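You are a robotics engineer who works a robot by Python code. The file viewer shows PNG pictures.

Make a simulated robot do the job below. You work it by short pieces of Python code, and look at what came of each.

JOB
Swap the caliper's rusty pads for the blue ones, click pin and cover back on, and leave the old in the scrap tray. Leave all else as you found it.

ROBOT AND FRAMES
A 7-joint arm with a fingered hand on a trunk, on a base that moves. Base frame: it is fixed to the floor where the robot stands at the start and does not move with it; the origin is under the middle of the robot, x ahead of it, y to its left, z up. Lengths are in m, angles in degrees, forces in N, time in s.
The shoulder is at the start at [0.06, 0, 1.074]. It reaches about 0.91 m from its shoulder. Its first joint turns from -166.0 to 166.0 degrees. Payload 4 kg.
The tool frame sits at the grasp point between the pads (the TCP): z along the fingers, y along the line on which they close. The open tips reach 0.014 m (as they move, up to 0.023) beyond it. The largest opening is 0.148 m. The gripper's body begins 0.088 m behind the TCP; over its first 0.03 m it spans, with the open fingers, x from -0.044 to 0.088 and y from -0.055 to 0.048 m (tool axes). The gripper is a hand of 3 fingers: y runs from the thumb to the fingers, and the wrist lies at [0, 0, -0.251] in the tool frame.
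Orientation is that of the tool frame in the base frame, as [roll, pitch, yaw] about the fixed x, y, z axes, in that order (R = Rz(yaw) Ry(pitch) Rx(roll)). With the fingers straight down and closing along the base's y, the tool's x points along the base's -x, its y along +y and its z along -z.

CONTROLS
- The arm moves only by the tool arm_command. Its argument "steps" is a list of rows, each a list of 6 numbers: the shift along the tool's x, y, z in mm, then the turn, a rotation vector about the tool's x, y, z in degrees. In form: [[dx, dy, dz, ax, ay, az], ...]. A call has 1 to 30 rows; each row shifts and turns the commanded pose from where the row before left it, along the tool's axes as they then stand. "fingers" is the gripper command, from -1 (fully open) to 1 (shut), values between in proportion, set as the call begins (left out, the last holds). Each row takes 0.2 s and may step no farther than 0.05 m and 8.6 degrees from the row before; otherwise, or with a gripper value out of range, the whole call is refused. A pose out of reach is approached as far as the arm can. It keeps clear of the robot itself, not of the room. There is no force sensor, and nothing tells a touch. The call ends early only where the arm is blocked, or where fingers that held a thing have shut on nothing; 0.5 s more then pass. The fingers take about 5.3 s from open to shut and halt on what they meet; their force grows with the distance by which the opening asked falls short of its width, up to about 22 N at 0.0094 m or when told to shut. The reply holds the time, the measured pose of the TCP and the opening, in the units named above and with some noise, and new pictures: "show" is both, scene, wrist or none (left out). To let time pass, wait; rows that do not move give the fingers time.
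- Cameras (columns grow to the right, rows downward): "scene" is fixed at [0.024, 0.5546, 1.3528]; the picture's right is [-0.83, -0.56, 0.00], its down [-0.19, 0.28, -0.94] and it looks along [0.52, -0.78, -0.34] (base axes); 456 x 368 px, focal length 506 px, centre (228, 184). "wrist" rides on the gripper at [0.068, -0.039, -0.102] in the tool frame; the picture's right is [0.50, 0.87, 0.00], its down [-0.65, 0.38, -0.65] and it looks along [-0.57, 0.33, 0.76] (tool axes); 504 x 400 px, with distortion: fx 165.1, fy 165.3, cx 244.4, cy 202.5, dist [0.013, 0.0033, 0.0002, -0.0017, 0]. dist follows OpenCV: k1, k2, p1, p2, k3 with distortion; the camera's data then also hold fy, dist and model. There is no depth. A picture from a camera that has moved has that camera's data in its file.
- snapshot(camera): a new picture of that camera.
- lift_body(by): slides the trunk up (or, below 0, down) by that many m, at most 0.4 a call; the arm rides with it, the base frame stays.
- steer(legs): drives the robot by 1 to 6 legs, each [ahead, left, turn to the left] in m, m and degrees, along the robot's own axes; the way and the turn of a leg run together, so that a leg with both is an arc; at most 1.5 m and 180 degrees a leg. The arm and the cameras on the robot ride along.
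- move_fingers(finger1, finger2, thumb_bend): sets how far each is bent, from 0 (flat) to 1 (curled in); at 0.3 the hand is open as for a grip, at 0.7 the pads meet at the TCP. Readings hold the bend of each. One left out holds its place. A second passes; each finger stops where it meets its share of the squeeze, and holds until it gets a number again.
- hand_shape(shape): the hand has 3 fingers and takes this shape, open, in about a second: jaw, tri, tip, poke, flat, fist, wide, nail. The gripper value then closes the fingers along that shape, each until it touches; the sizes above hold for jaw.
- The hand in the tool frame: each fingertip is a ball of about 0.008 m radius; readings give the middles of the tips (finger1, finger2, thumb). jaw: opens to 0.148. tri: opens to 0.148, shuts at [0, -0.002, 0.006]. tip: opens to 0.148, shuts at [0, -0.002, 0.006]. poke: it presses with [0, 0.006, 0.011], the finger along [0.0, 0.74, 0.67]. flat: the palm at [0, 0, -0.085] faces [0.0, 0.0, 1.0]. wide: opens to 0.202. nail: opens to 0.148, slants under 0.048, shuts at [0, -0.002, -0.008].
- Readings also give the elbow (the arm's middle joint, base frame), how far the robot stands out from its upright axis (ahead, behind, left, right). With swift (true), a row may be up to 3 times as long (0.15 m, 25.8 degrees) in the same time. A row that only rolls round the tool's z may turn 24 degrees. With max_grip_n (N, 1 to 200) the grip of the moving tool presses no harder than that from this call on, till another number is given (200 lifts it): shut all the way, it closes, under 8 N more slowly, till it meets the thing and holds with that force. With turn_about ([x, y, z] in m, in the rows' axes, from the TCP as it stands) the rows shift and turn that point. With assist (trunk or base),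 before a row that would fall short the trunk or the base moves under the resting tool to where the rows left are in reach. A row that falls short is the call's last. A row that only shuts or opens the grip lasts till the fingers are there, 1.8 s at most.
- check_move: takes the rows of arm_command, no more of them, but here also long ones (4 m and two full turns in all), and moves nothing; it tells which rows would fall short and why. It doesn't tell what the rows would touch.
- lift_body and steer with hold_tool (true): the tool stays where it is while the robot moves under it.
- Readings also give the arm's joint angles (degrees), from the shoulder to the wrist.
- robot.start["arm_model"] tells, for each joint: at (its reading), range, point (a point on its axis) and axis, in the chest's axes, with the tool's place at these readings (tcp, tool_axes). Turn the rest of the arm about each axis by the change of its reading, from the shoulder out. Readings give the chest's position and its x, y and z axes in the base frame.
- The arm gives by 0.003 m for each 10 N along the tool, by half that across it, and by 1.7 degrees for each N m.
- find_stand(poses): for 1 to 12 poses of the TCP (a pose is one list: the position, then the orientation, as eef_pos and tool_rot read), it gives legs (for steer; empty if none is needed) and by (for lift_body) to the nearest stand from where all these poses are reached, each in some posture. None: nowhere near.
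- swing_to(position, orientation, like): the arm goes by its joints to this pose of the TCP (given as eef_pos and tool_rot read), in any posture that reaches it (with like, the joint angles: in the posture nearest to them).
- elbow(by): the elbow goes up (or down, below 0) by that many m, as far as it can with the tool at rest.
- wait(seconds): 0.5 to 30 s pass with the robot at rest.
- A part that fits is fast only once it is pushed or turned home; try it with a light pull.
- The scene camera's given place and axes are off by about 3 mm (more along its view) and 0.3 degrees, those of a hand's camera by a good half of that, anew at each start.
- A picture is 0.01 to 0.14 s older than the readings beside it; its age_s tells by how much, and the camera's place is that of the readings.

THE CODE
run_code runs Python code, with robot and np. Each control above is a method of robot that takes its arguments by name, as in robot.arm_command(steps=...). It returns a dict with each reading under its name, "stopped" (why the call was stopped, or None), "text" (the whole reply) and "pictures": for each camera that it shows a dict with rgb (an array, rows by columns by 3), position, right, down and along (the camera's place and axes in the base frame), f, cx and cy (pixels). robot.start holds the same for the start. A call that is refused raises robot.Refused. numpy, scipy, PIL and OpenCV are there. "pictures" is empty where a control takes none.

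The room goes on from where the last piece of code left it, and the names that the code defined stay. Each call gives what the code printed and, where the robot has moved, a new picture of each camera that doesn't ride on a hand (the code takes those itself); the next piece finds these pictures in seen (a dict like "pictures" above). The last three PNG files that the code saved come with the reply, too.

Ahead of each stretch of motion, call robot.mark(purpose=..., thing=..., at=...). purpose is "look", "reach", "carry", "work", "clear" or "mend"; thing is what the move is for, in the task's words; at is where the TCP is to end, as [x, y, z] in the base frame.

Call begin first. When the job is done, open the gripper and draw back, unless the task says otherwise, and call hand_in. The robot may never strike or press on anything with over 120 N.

Request:
begin()

```text
The code runs in /workdir/runs/start0.
t: 0.0
eef_pos: [0.3511, 0.1834, 1.2447]
tool_rot: [179.9, 0.0, 180.0]
finger_gap: 0.148
shape: jaw
bend: [0.3, 0.3, 0.3]
fingertips: [[0.0712, 0.0409, 0.0059], [-0.0707, 0.0414, 0.0057], [0.0, -0.0817, 0.0055]]
joint angles: [-42.3, -1.3, -10.0, 82.8, -0.3, 98.4, -57.7]
elbow: [0.0837, 0.0134, 1.4103]
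trunk travel left (down, up): [-0.509, 0.081]
robot x, y, heading: [-0.0018, 0.0028, 0.1]
stands out: [0.434, 0.285, 0.312, 0.261]
chest position: [0.0001, -0.0001, 1.0735]
chest axes: [[1.0, 0.0, 0.0], [0.0, 1.0, -0.0001], [0.0, 0.0001, 1.0]]
at 0 s; pictures: scene
```

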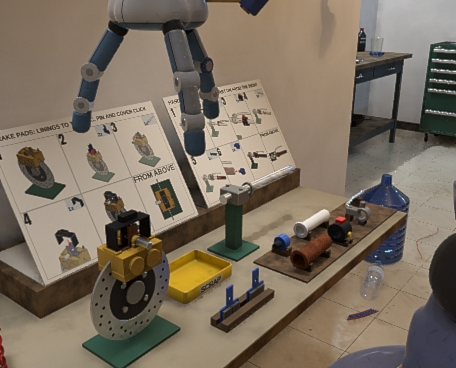

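```python
import numpy as np, cv2, json
from PIL import Image
print({k:v for k,v in robot.start.items() if k not in('pictures',)})
s=robot.snapshot(camera='scene'); w=robot.snapshot(camera='wrist')
S0=s['pictures']['scene']; W0=w['pictures']['wrist']
for p in (S0,W0): print({k:v for k,v in p.items() if k!='rgb'})
def save(p,name,k=3,box=None):
    im=Image.fromarray(np.asarray(p['rgb'] if isinstance(p,dict) else p).astype(np.uint8))
    if box: im=im.crop(box)
    im.resize((im.width*k,im.height*k),Image.BICUBIC).save(name)
save(S0,'s.png');save(W0,'w.png')
```

```text
{'stopped': None, 'text': 't: 0.0\neef_pos: [0.3511, 0.1834, 1.2447]\ntool_rot: [179.9, 0.0, 180.0]\nfinger_gap: 0.148\nshape: jaw\nbend: [0.3, 0.3, 0.3]\nfingertips: [[0.0712, 0.0409, 0.0059], [-0.0707, 0.0414, 0.0057], [0.0, -0.0817, 0.0055]]\njoint angles: [-42.3, -1.3, -10.0, 82.8, -0.3, 98.4, -57.7]\nelbow: [0.0837, 0.0134, 1.4103]\ntrunk travel left (down, up): [-0.509, 0.081]\nrobot x, y, heading: [-0.0018, 0.0028, 0.1]\nstands out: [0.434, 0.285, 0.312, 0.261]\nchest position: [0.0001, -0.0001, 1.0735]\nchest axes: [[1.0, 0.0, 0.0], [0.0, 1.0, -0.0001], [0.0, 0.0001, 1.0]]', 't': 0.0, 'eef_pos': [0.3511, 0.1834, 1.2447], 'tool_rot': [179.9, 0.0, 180.0], 'finger_gap': 0.148, 'shape': 'jaw', 'bend': [0.3, 0.3, 0.3], 'fingertips': [[0.0712, 0.0409, 0.0059], [-0.0707, 0.0414, 0.0057], [0.0, -0.0817, 0.0055]], 'joint angles': [-42.3, -1.3, -10.0, 82.8, -0.3, 98.4, -57.7], 'elbow': [0.0837, 0.0134, 1.4103], 'trunk travel left (down, up)': [-0.509, 0.081], 'robot x, y, heading': [-0.0018, 0.0028, 0.1], 'stands out': [0.434, 0.285, 0.312, 0.261], 'chest position': [0.0001, -0.0001, 1.0735], 'chest axes': [[1.0, 0.0, 0.0], [0.0, 1.0, -0.0001], [0.0, 0.0001, 1.0]], 'arm_model': {'at': [-42.32, -1.29, -9.98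, 82.81, -0.25, 98.44, -57.74], 'range': [[-164.0, 164.0], [-84.0, 118.0], [-147.0, 147.0], [2.0, 147.0], [-164.0, 164.0], [-115.0, 115.0], [-172.0, 172.0]], 'point': [[0.06, -0.0001, -0.1617], [0.06, -0.0001, 0.0002], [0.0583, -0.0016, 0.1012], [0.0852, 0.0143, 0.3375], [0.1673, 0.066, 0.3889], [0.3511, 0.1822, 0.4212], [0.3512, 0.1822, 0.3512]], 'axis': [[0.0, 0.0001, -1.0], [-0.6733, 0.7394, 0.0001], [-0.0166, -0.0152, 0.9997], [-0.5349, 0.8449, 0.004], [0.836, 0.5286, 0.1472], [-0.5344, 0.8452, -0.0004], [0.0005, -0.0001, -1.0]], 'slides': [False, False, False, False, False, False, False], 'tcp': [0.3513, 0.1822, 0.1705], 'tool_axes': [[-1.0, -0.0007, -0.0005], [-0.0007, 1.0, -0.0001], [0.0005, -0.0001, -1.0]]}}
{'position': array([0.024 , 0.5546, 1.3528]), 'right': array([-0.8306, -0.5569,  0.    ]), 'down': array([-0.1881,  0.2806, -0.9412]), 'along': array([ 0.5242, -0.7817, -0.3378]), 'f': 505.5, 'cx': 228.0, 'cy': 184.0, 'age_s': 0.09}
{'position': array([0.2835, 0.1426, 1.3478]), 'right': array([-0.5013,  0.8653, -0.0009]), 'down': array([0.6543, 0.3797, 0.654 ]), 'along': array([ 0.5662,  0.3272, -0.7566]), 'f': 165.1, 'cx': 244.4, 'cy': 202.5, 'fy': 165.3, 'dist': array([ 0.013 ,  0.0033,  0.0002, -0.0017,  0.    ]), 'model': 'radial', 'age_s': 0.094}
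at 0 s; pictures: s.png, w.png
```

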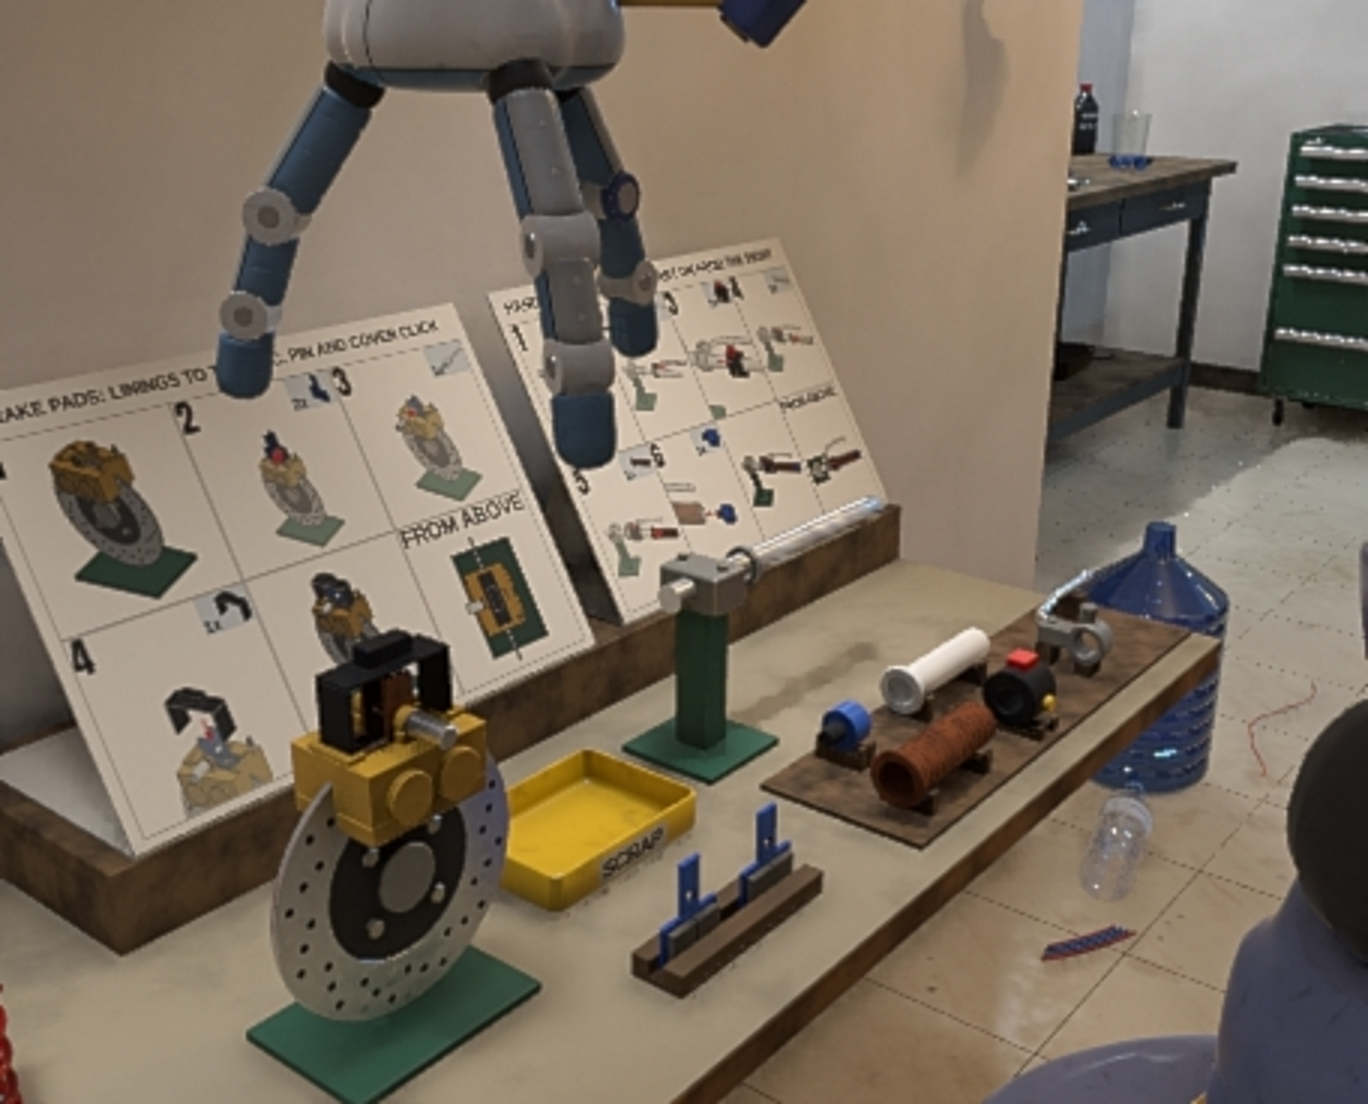

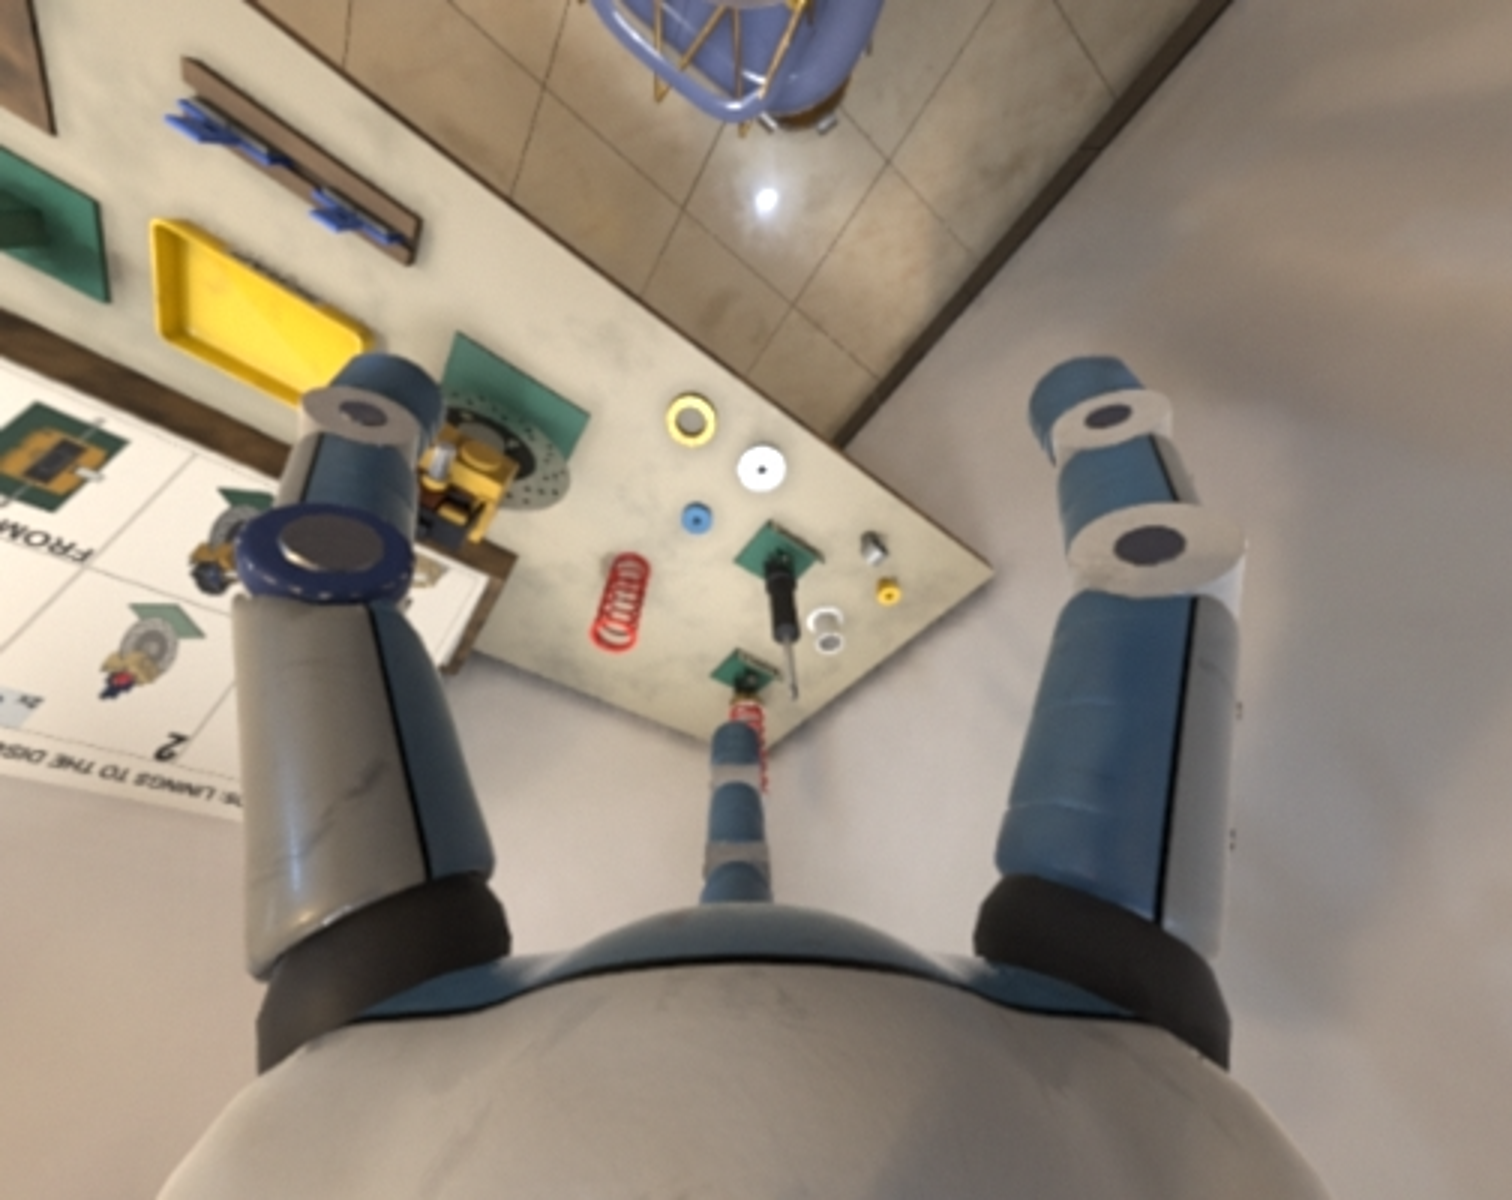

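```python
def snap(cam,n=6):
    ps=[robot.snapshot(camera=cam)['pictures'][cam] for i in range(n)]
    p=dict(ps[-1]); p['rgb']=np.mean([np.asarray(q['rgb'],float) for q in ps],0)
    for k in ('position','right','down','along'): p[k]=np.mean([q[k] for q in ps],0)
    return p
S0=snap('scene',10); W0=snap('wrist',10)
from PIL import ImageDraw
def save(p,name,k=3,box=None,grid=True,gam=1.0,pts=None):
    a=np.asarray(p['rgb'] if isinstance(p,dict) else p,float)
    a=255*(np.clip(a,0,255)/255)**gam
    if not box: box=(0,0,a.shape[1],a.shape[0])
    im=Image.fromarray(a.round().astype(np.uint8)).crop(box)
    im=im.resize((im.width*k,im.height*k),Image.LANCZOS)
    d=ImageDraw.Draw(im)
    if grid:
        st=10 if k>=6 else (20 if k>3 else 50)
        for x in range((box[0]//st+1)*st,box[2],st):
            X=(x-box[0]+.5)*k; d.line([X,0,X,8],fill=(0,255,0)); d.text((X+2,8),str(x),fill=(0,255,0))
        for y in range((box[1]//st+1)*st,box[3],st):
            Y=(y-box[1]+.5)*k; d.line([0,Y,8,Y],fill=(0,255,0)); d.text((10,Y-4),str(y),fill=(0,255,0))
    if pts is not None:
        for q in pts:
            X=(q[0]-box[0]+.5)*k;Y=(q[1]-box[1]+.5)*k
            d.ellipse([X-2,Y-2,X+2,Y+2],outline=(255,0,255))
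    im.save(name)
save(S0,'a.png',12,(85,200,185,295),gam=.7)
save(S0,'b.png',6,(0,95,205,290))
save(S0,'c.png',12,(195,255,290,340),gam=.8)
```

```text
at 0 s; pictures: a.png, b.png, c.png
```

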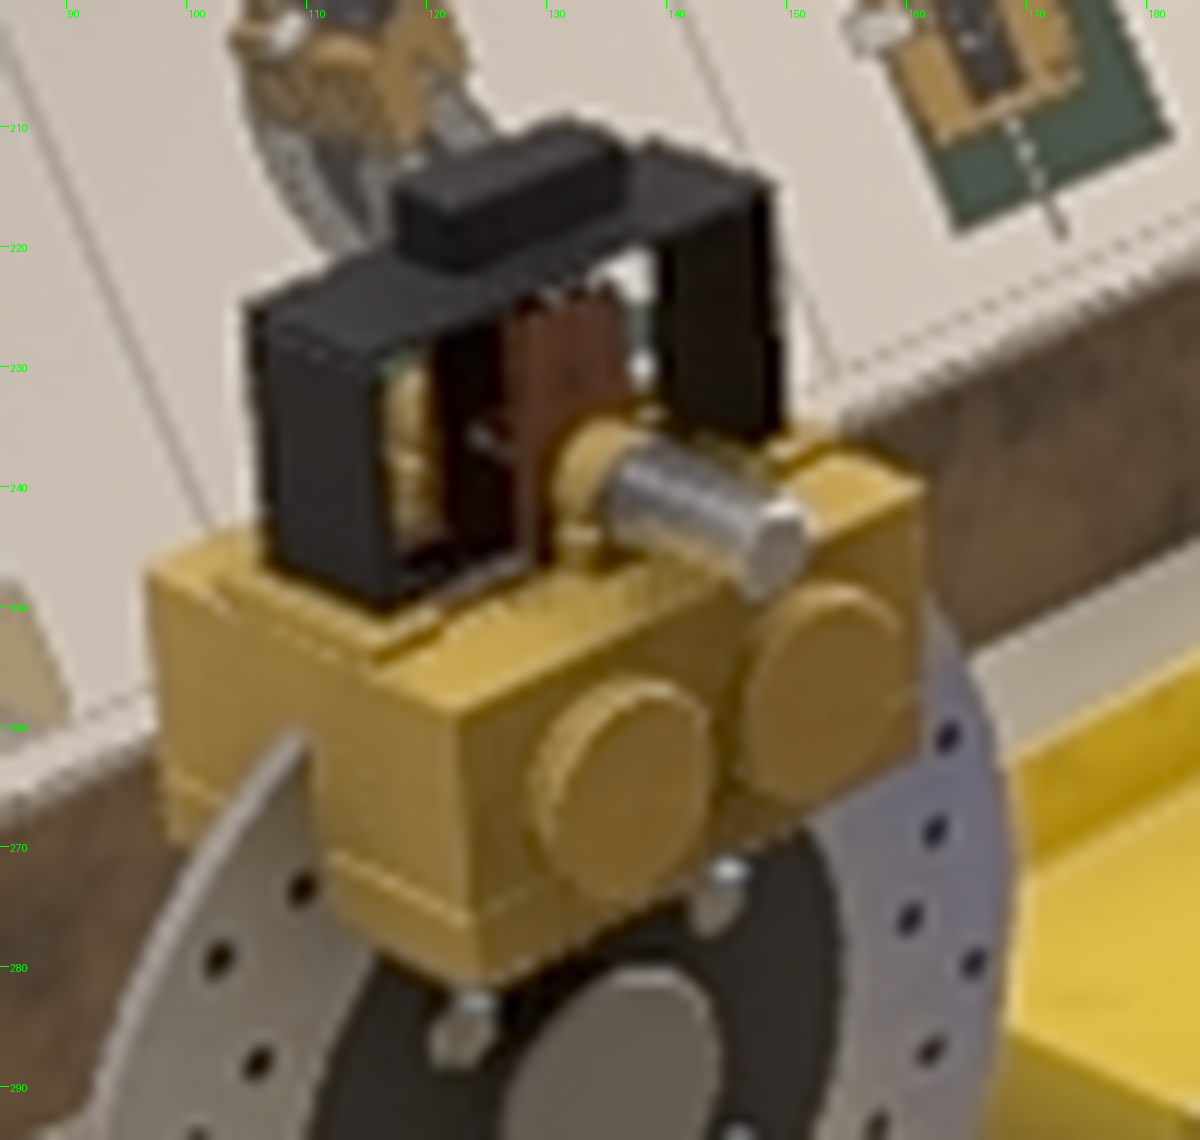

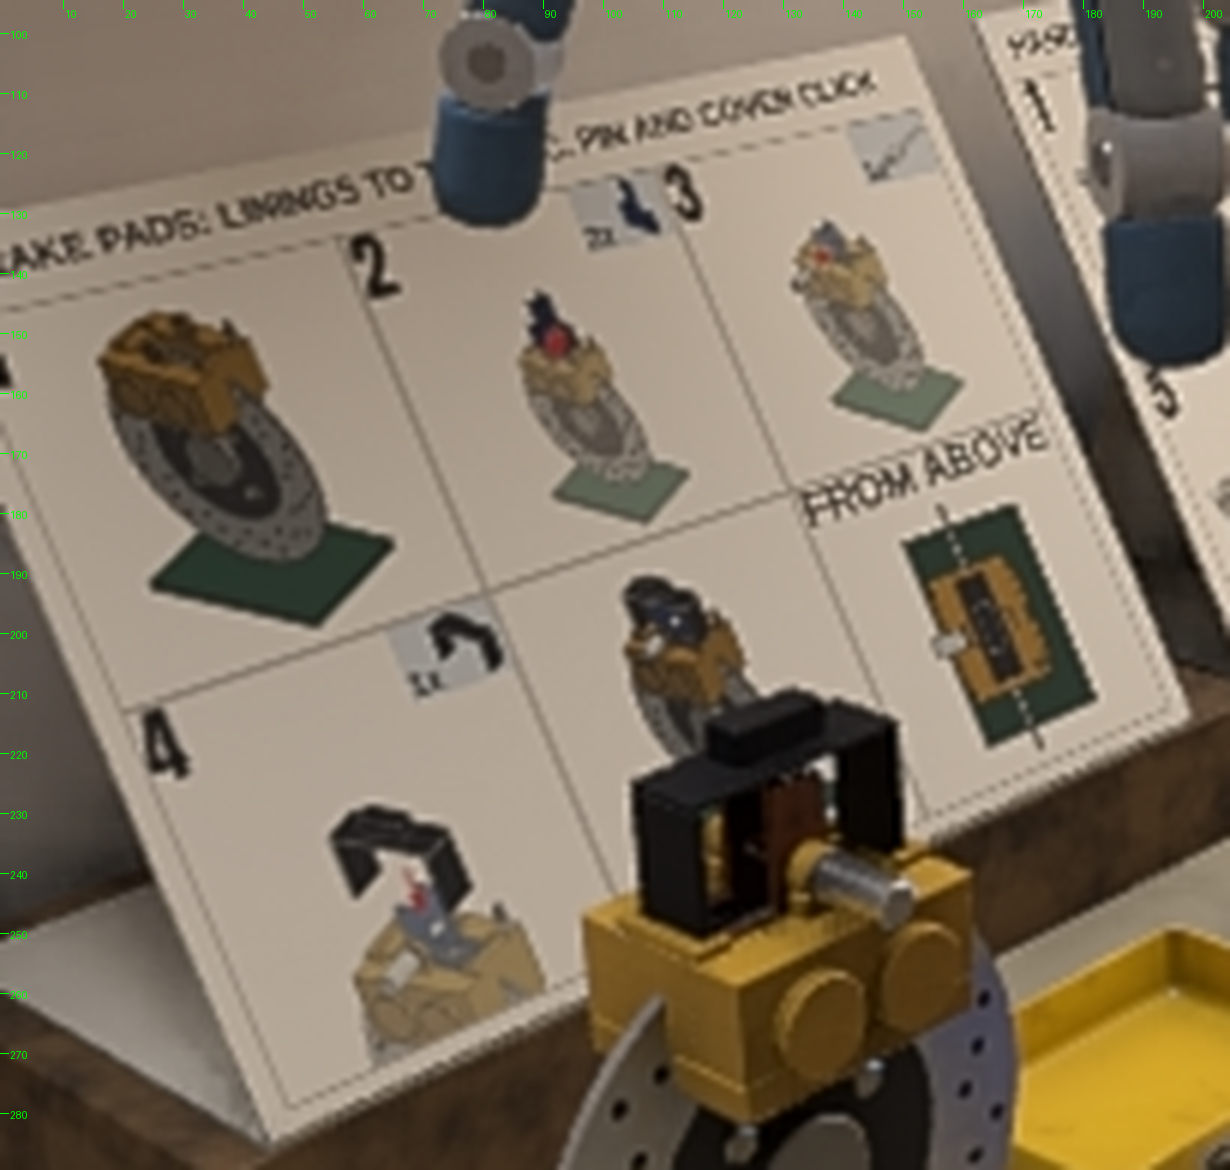

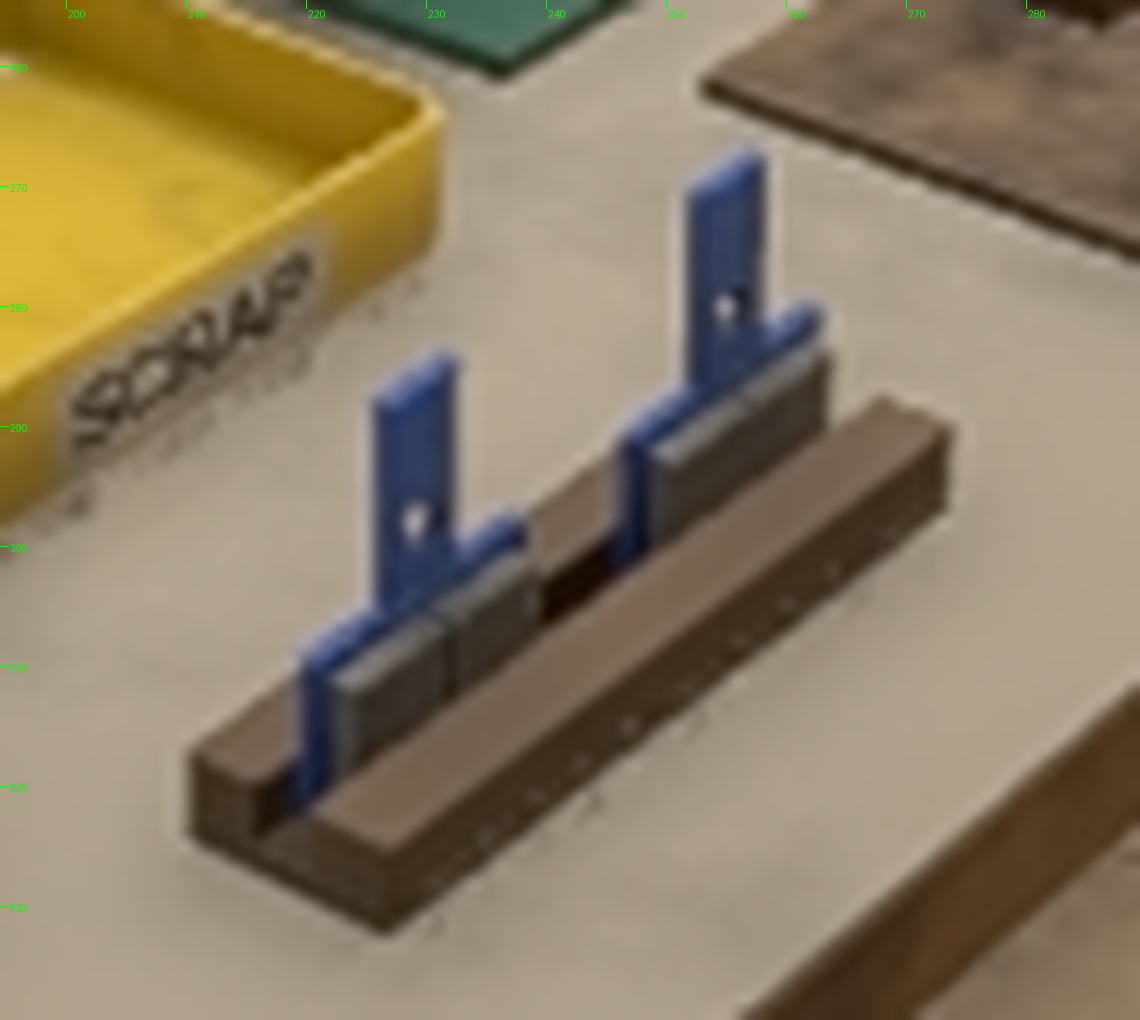

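```python
save(W0,'a.png',12,(120,100,210,195),gam=.8)
save(W0,'b.png',10,(40,10,160,140),gam=.9)
save(S0,'c.png',7,(70,240,245,368),gam=.8)
```

```text
at 0 s; pictures: a.png, b.png, c.png
```

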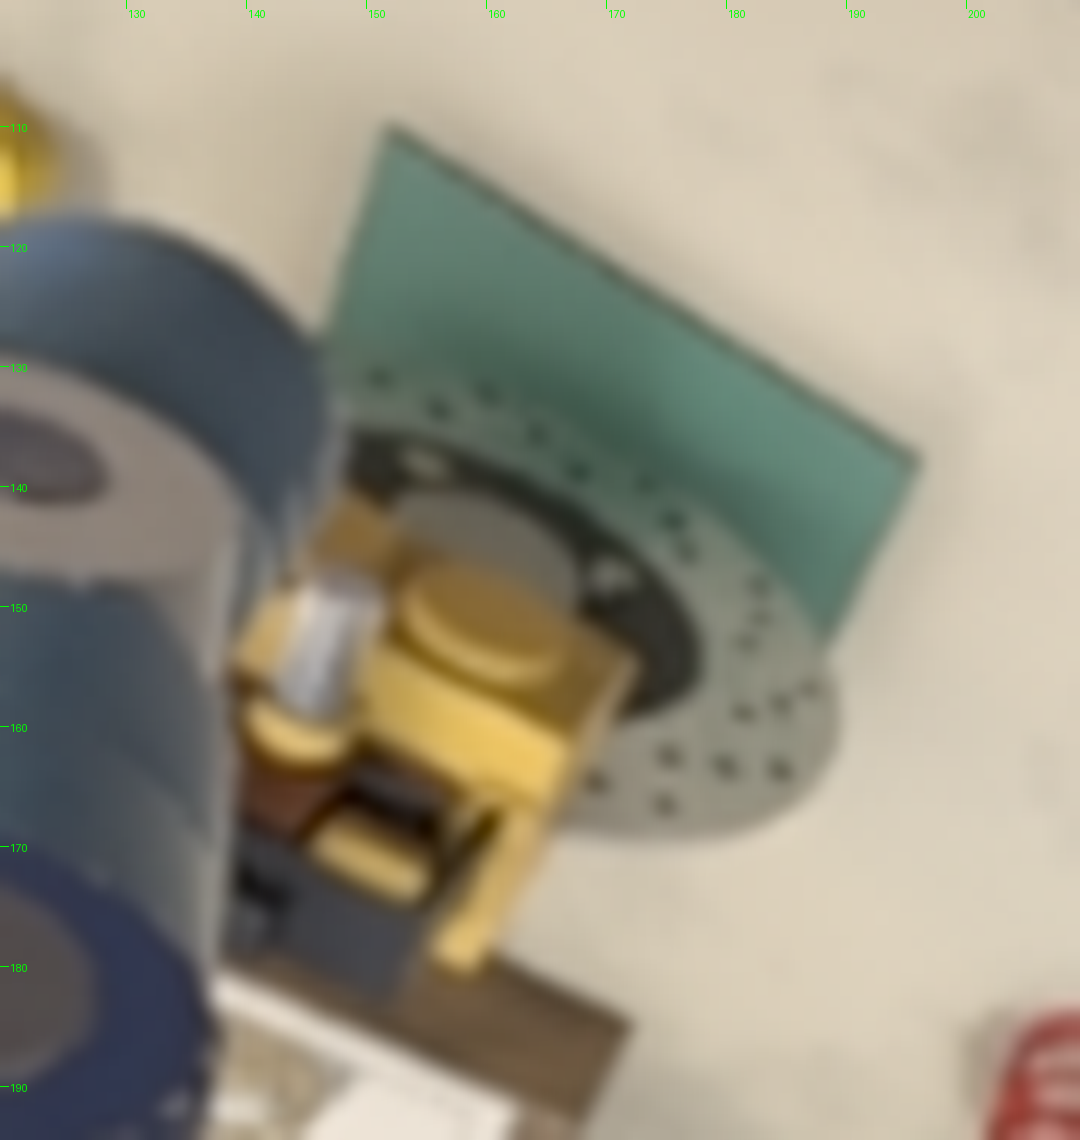

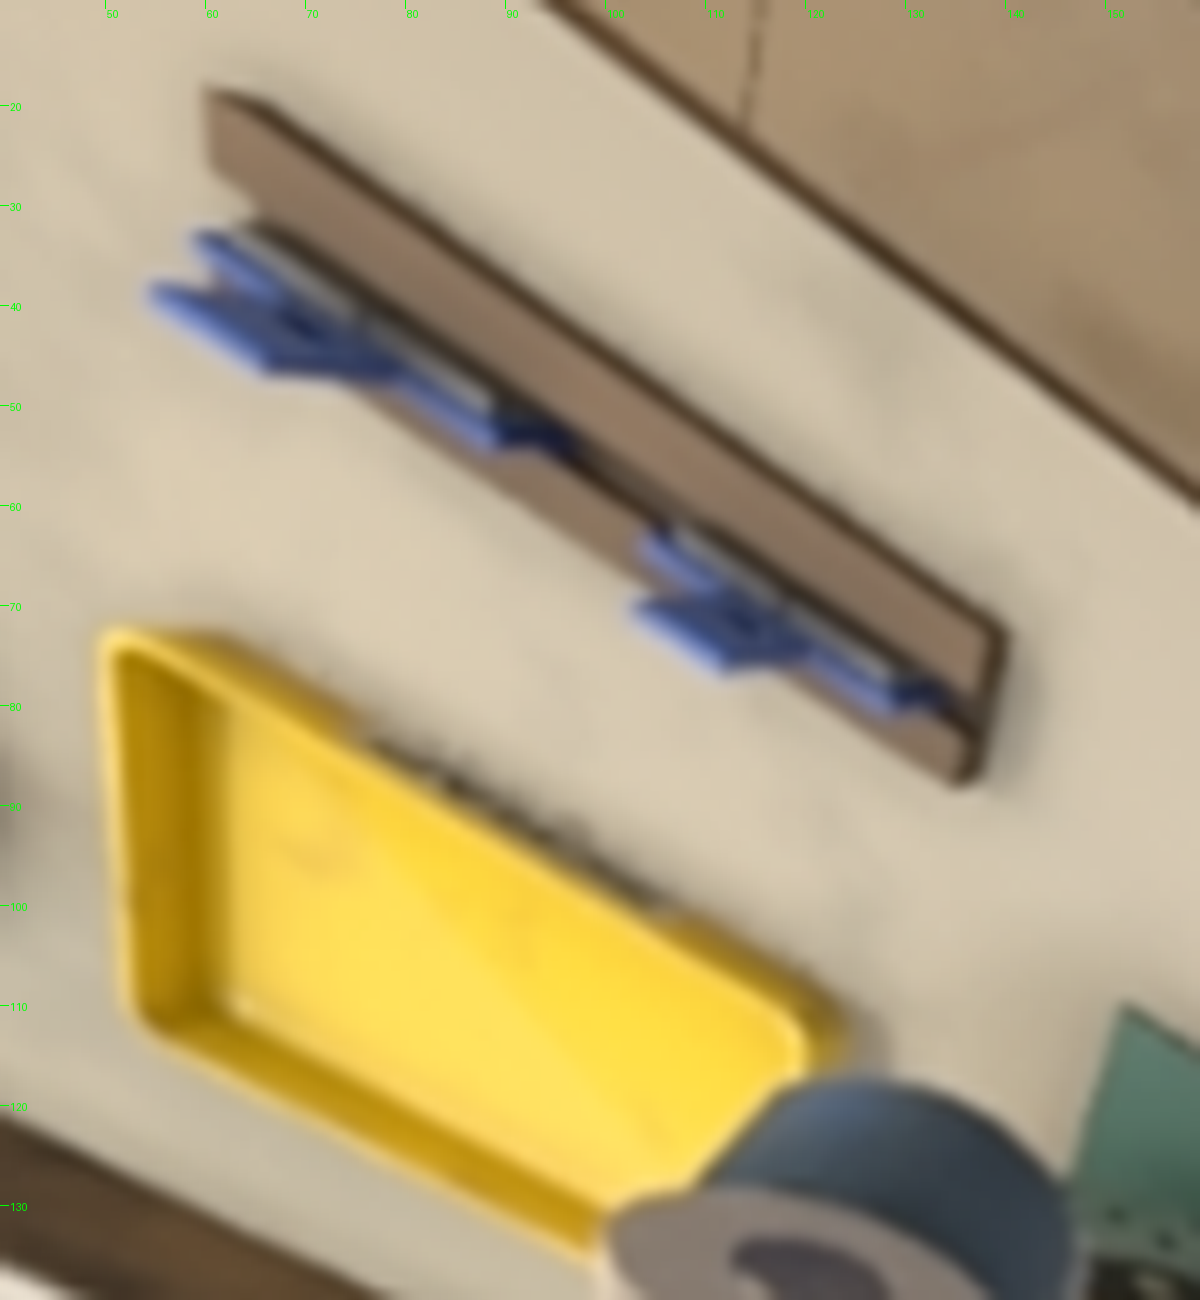

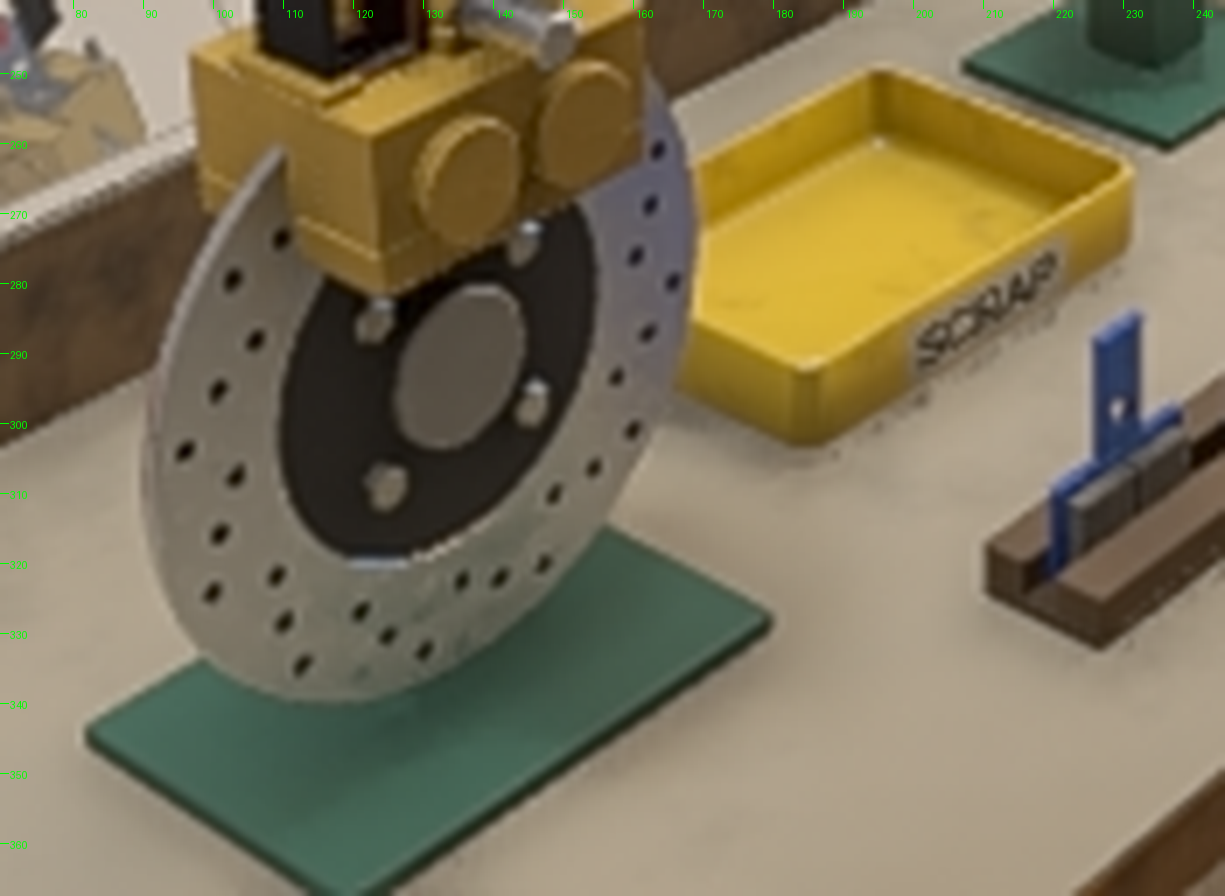

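```python
from scipy.spatial.transform import Rotation as Rot
from scipy.optimize import least_squares
np.set_printoptions(precision=4,suppress=True,linewidth=150)
def KD(p):
    return np.array([[p['f'],0,p['cx']],[0,p.get('fy',p['f']),p['cy']],[0,0,1.]]), np.array(p.get('dist',np.zeros(5)),float)
def CR(p): return np.array([p['right'],p['down'],p['along']])
def ray(p,uv):
    K,D=KD(p); n=cv2.undistortPoints(np.array([[uv]],float),K,D)[0,0]
    d=CR(p).T@np.array([n[0],n[1],1]); return np.array(p['position']),d/np.linalg.norm(d)
def proj(p,X):
    X=np.atleast_2d(np.array(X,float)); K,D=KD(p); c=(X-p['position'])@CR(p).T
    return cv2.projectPoints(c,np.zeros(3),np.zeros(3),K,D)[0][:,0]
def tri(*obs):
    A=np.zeros((3,3));b=np.zeros(3)
    for p,uv in obs:
        o,d=ray(p,uv);M=np.eye(3)-np.outer(d,d);A+=M;b+=M@o
    X=np.linalg.solve(A,b); return X,[ (proj(p,X)[0]-uv).round(1) for p,uv in obs]
def onz(p,uv,z):
    o,d=ray(p,uv); return o+d*(z-o[2])/d[2]
for n,a,b in [('base corner',(179.7,327.5),(151.7,110.2)),('cal top corner',(122.5,258.7),(166.8,161.5)),('cal bottom corner',(124.3,281.5),(172.5,154)),
 ('cover corner near',(115.3,229.5),(154.5,176.5)),('cover corner far',(105,224.8),(151,183)),('pin end',(149.3,245.3),(148,149.5)),
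 ('tab1 L',(226,287.8),(112,76.5)),('tab1 R',(232,284),(103,70)),('tab2 L',(252,270.3),(66.3,46.3)),('tab2 R',(257.7,267),(54.5,38.5)),
 ('rack near top',(226.7,325.3),(138,72.5)),('rack far top',(273.8,290),(59.7,18.3)),('tray',(230.5,263.5),(50.3,73)),('tray',(194,249.3),(53.5,111)),('tray',(184,291.7),(119.3,112.5))]:
    print(n,*tri((S0,a),(W0,b)))
```

```text
base corner [ 0.5191 -0.0321  0.8063] [array([1. , 0.2]), array([0.2, 0.7])]
cal top corner [0.5361 0.076  0.9869] [array([0.7, 0.3]), array([0.1, 0.5])]
cal bottom corner [0.5351 0.0765 0.948 ] [array([0.9, 0.4]), array([0.1, 0.6])]
cover corner near [0.5573 0.0679 1.0276] [array([-0.2, -0.1]), array([-0. , -0.1])]
cover corner far [0.5813 0.0648 1.0275] [array([0.6, 0.4]), array([0.1, 0.5])]
pin end [0.5186 0.036  0.9982] [array([0.1, 0. ]), array([0. , 0.1])]
tab1 L [ 0.4644 -0.0984  0.8729] [array([0.8, 0. ]), array([0.4, 0.9])]
tab1 R [ 0.462  -0.115   0.8733] [array([1.1, 0. ]), array([0.6, 1.2])]
tab2 L [ 0.4569 -0.1764  0.8743] [array([ 1., -0.]), array([0.9, 1.4])]
tab2 R [ 0.4556 -0.195   0.8733] [array([ 0.9, -0.1]), array([0.9, 1.4])]
rack near top [ 0.4439 -0.0716  0.8176] [array([1.3, 0. ]), array([0.5, 1.2])]
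rack far top [ 0.4325 -0.2204  0.8173] [array([ 0.8, -0.1]), array([0.8, 1.3])]
tray [ 0.5508 -0.245   0.8289] [array([1.1, 0. ]), array([0.9, 1.4])]
tray [ 0.649  -0.2489  0.8323] [array([2. , 0.3]), array([1.2, 1.9])]
tray [ 0.5612 -0.0997  0.8304] [array([1.3, 0.2]), array([0.4, 1.1])]
at 0 s; pictures: none, as the robot has not moved
```

```python
r=robot.snapshot(camera='wrist'); print(r['text']); print(r.keys())
P=np.array([robot.snapshot(camera='wrist')['pictures']['wrist']['position'] for i in range(8)]); print(P)
for uv in [(81.5,344),(179.7,327.5),(123,367),(156,314.5),(112,367)]: print('base',onz(S0,uv,.8063))
for uv in [(122.5,258.7),(161.3,239.8),(96.5,247.3)]: print('cal',onz(S0,uv,.9869))
for uv in [(115.3,229.5),(105,224.8),(149,214.8),(138.8,211)]: print('cov',onz(S0,uv,1.0276))
for uv in [(122.5,222.3),(136.8,216.2),(118,220.6)]: print('ribbase',onz(S0,uv,1.0276))
for uv in [(122,216.8),(136.6,210.8),(117.4,214.9),(132,209)]: print('ribtop',onz(S0,uv,1.037))
save(S0,'a.png',8,(60,0,240,165),gam=.7)
```

```text
taken
dict_keys(['stopped', 'text', 'taken', 'pictures'])
[[0.2835 0.1426 1.3478]
 [0.2835 0.1426 1.3478]
 [0.2835 0.1426 1.3478]
 [0.2835 0.1426 1.3478]
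 [0.2835 0.1426 1.3478]
 [0.2835 0.1426 1.3478]
 [0.2835 0.1426 1.3478]
 [0.2835 0.1426 1.3478]]
base [0.6304 0.0977 0.8063]
base [ 0.521  -0.0315  0.8063]
base [0.5303 0.1    0.8063]
base [ 0.5829 -0.0382  0.8063]
base [0.5449 0.1098 0.8063]
cal [0.5379 0.0758 0.9869]
cal [ 0.5318 -0.0064  0.9869]
cal [0.5995 0.0714 0.9869]
cov [0.557  0.0679 1.0276]
cov [0.5829 0.0645 1.0276]
cov [ 0.5528 -0.003   1.0276]
cov [ 0.5777 -0.0055  1.0276]
ribbase [0.5671 0.0425 1.0276]
ribbase [0.5653 0.0122 1.0276]
ribbase [0.5778 0.0417 1.0276]
ribtop [0.5673 0.0426 1.037 ]
ribtop [0.5652 0.012  1.037 ]
ribtop [0.5787 0.0412 1.037 ]
ribtop [0.5767 0.0106 1.037 ]
at 0 s; pictures: a.png
```

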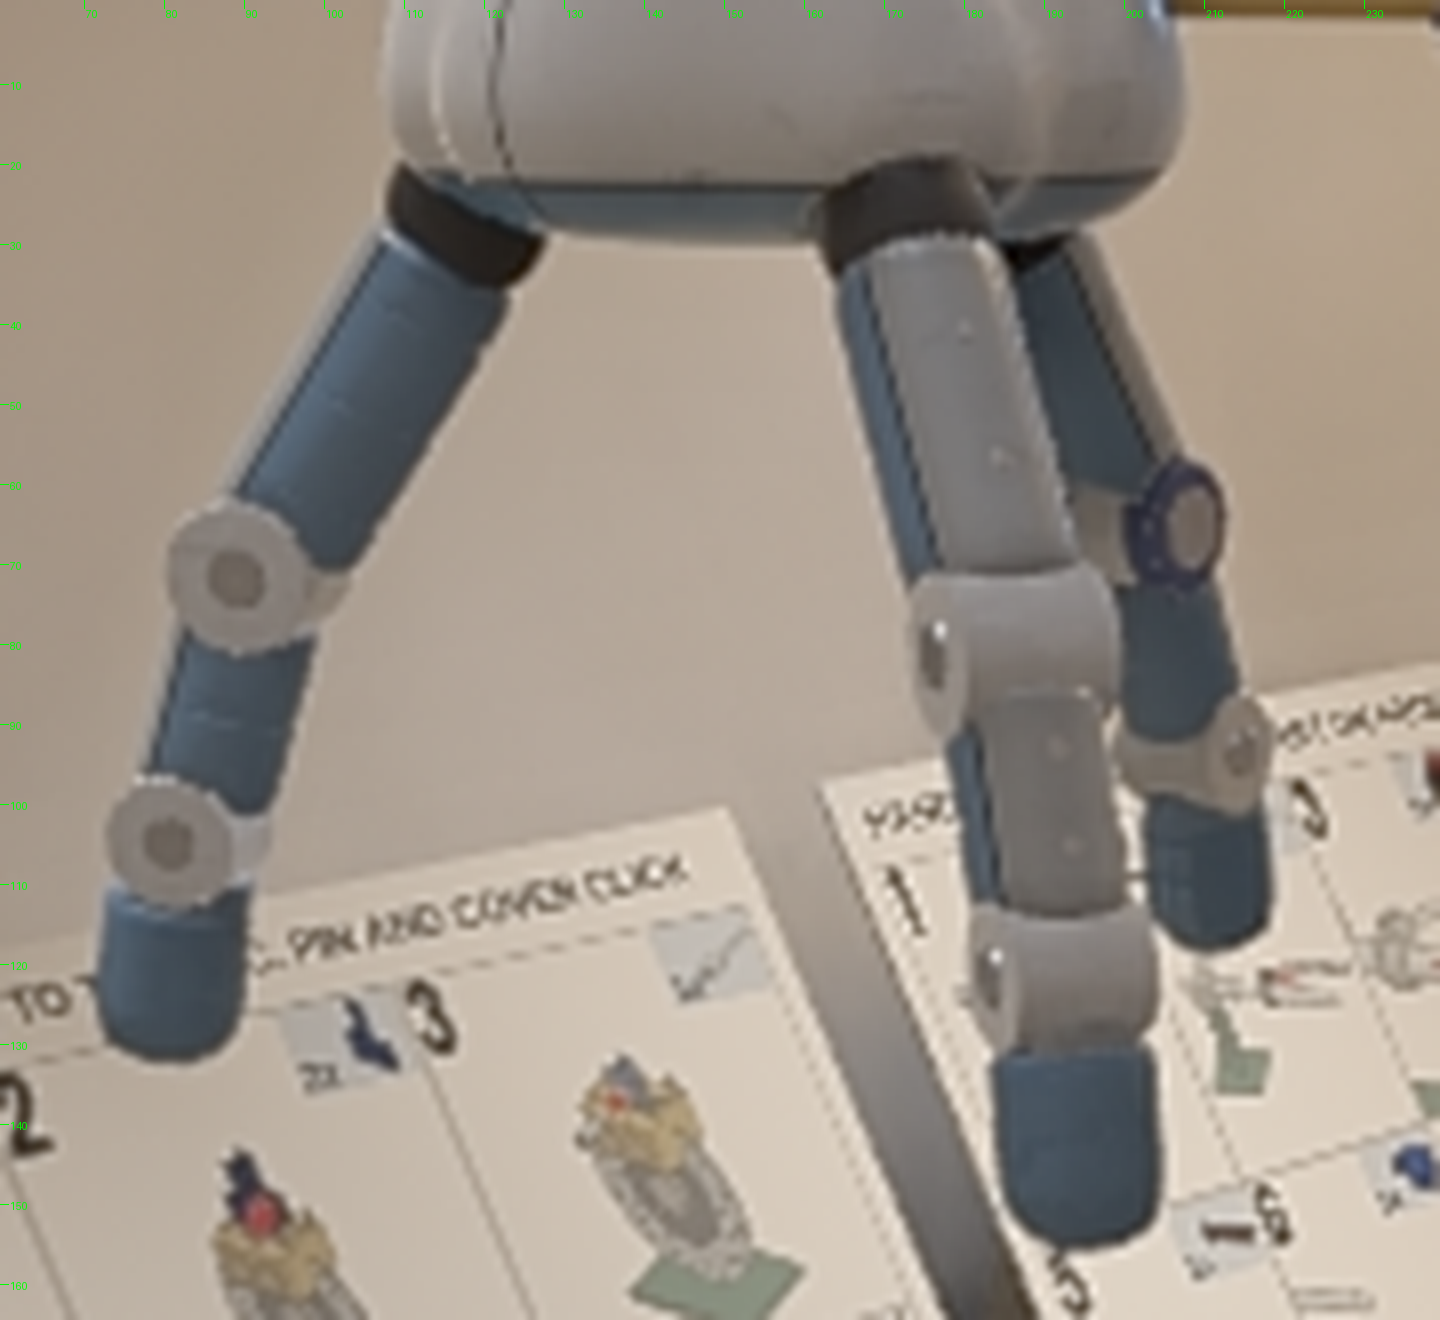

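```python
def Rd(psi): return Rot.from_euler('z',psi,degrees=True).as_matrix()@np.diag([-1.,1,-1])
def Rof(r): return Rot.from_euler('xyz',r['tool_rot'],degrees=True).as_matrix()
cmd={'p':np.array([0.3512,0.1828,1.2444]),'R':Rd(0)}
LOG=[]; last=robot.start
AM=robot.start['arm_model']
def fk(r):
    p=np.array(AM['tcp']);R=np.array(AM['tool_axes']).T
    for i in range(6,-1,-1):
        a=np.array(AM['axis'][i]);a/=np.linalg.norm(a);Q=Rot.from_rotvec(a*np.radians(r['joint angles'][i]-AM['at'][i])).as_matrix()
        p=Q@(p-AM['point'][i])+AM['point'][i];R=Q@R
    C=np.array(r['chest axes']).T
    return C@p+r['chest position'],C@R
def rep(r):
    global last; last=r; LOG.append((dict(cmd),{k:v for k,v in r.items() if k!='pictures'}))
    print('t',r['t'],'stop',r['stopped'],'pos',r['eef_pos'],'rot',r['tool_rot'],'err mm',((np.array(r['eef_pos'])-cmd['p'])*1e3).round(1),'fk',((fk(r)[0]-cmd['p'])*1e3).round(1),'gap',r['finger_gap'],'bend',r['bend'])
    print('   tips',(np.array(r['fingertips'])*1e3).round(1).tolist(),'q',r['joint angles'],'chest',r['chest position'])
    ex=[k for k in r if k not in robot.start]
    if ex: print('   extra',{k:r[k] for k in ex})
    return r
def rows_for(poses):
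    p,R=cmd['p'],cmd['R'];rows=[]
    for p2,R2 in poses:
        rows.append([float(x) for x in np.r_[R.T@(p2-p)*1e3,np.degrees(Rot.from_matrix(R.T@R2).as_rotvec())]]);p,R=p2,R2
    return rows
def path(wps):
    p,R=cmd['p'],cmd['R'];out=[]
    for p2,R2,st in wps:
        p2=np.array(p2,float); R2=R if R2 is None else R2
        rv=Rot.from_matrix(R.T@R2).as_rotvec()
        n=max(1,int(np.ceil(max(np.linalg.norm(p2-p)/st,np.degrees(np.linalg.norm(rv))/8.3)-1e-6)))
        for i in range(1,n+1): out.append((p+(p2-p)*i/n,R@Rot.from_rotvec(rv*i/n).as_matrix()))
        p,R=p2,R2
    return out
def go(*wps,**kw):
    ps=path(wps)
    for i in range(0,len(ps),30):
        c=ps[i:i+30]; r=robot.arm_command(steps=rows_for(c),**kw)
        cmd['p'],cmd['R']=c[-1]; rep(r)
        if r['stopped']: print(r['text']);break
    return r
PICS={}
def look(name,n=6):
    w=snap('wrist',n);s=snap('scene',n)
    for p in (w,s): p['cmd']=dict(cmd);p['r']={k:v for k,v in last.items() if k!='pictures'}
    PICS[name]=(w,s);return w,s
for p in (W0,S0): p['cmd']=dict(cmd);p['r']={k:v for k,v in last.items() if k!='pictures'}
PICS['0']=(W0,S0)
tgt=[0.568,0.031,1.085]
print(robot.check_move(steps=rows_for(path([(tgt,Rd(-94.2),.03)])))['text'])
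robot.mark(purpose='reach',thing='cover',at=tgt)
go((tgt,Rd(-94.2),.03),fingers=0.0)
W1,S1=look('1')
save(W1,'a.png',3);save(S1,'b.png',3)
```

```text
every row is in reach
fingertips at the last pose, as now bent (base frame): [[0.614, 0.098, 1.079], [0.604, -0.043, 1.079], [0.486, 0.037, 1.079]]
t 2.9 stop None pos [0.5685, 0.0307, 1.0862] rot [179.9, 0.0, 85.8] err mm [ 0.5 -0.3  1.2] fk [ 1.   0.1 -0.1] gap 0.0741 bend [0.5, 0.5, 0.5]
   tips [[39.2, 22.2, 5.5], [-38.6, 22.2, 5.9], [-0.5, -45.0, 6.4]] q [-21.2, 29.0, -27.4, 73.3, 13.0, 80.7, -1.1] chest [-0.0001, -0.0001, 1.0735]
   extra {"joints allow a turn about the tool's z of": [200.0, -180.0]}
at 3 s; pictures: scene, a.png, b.png
```

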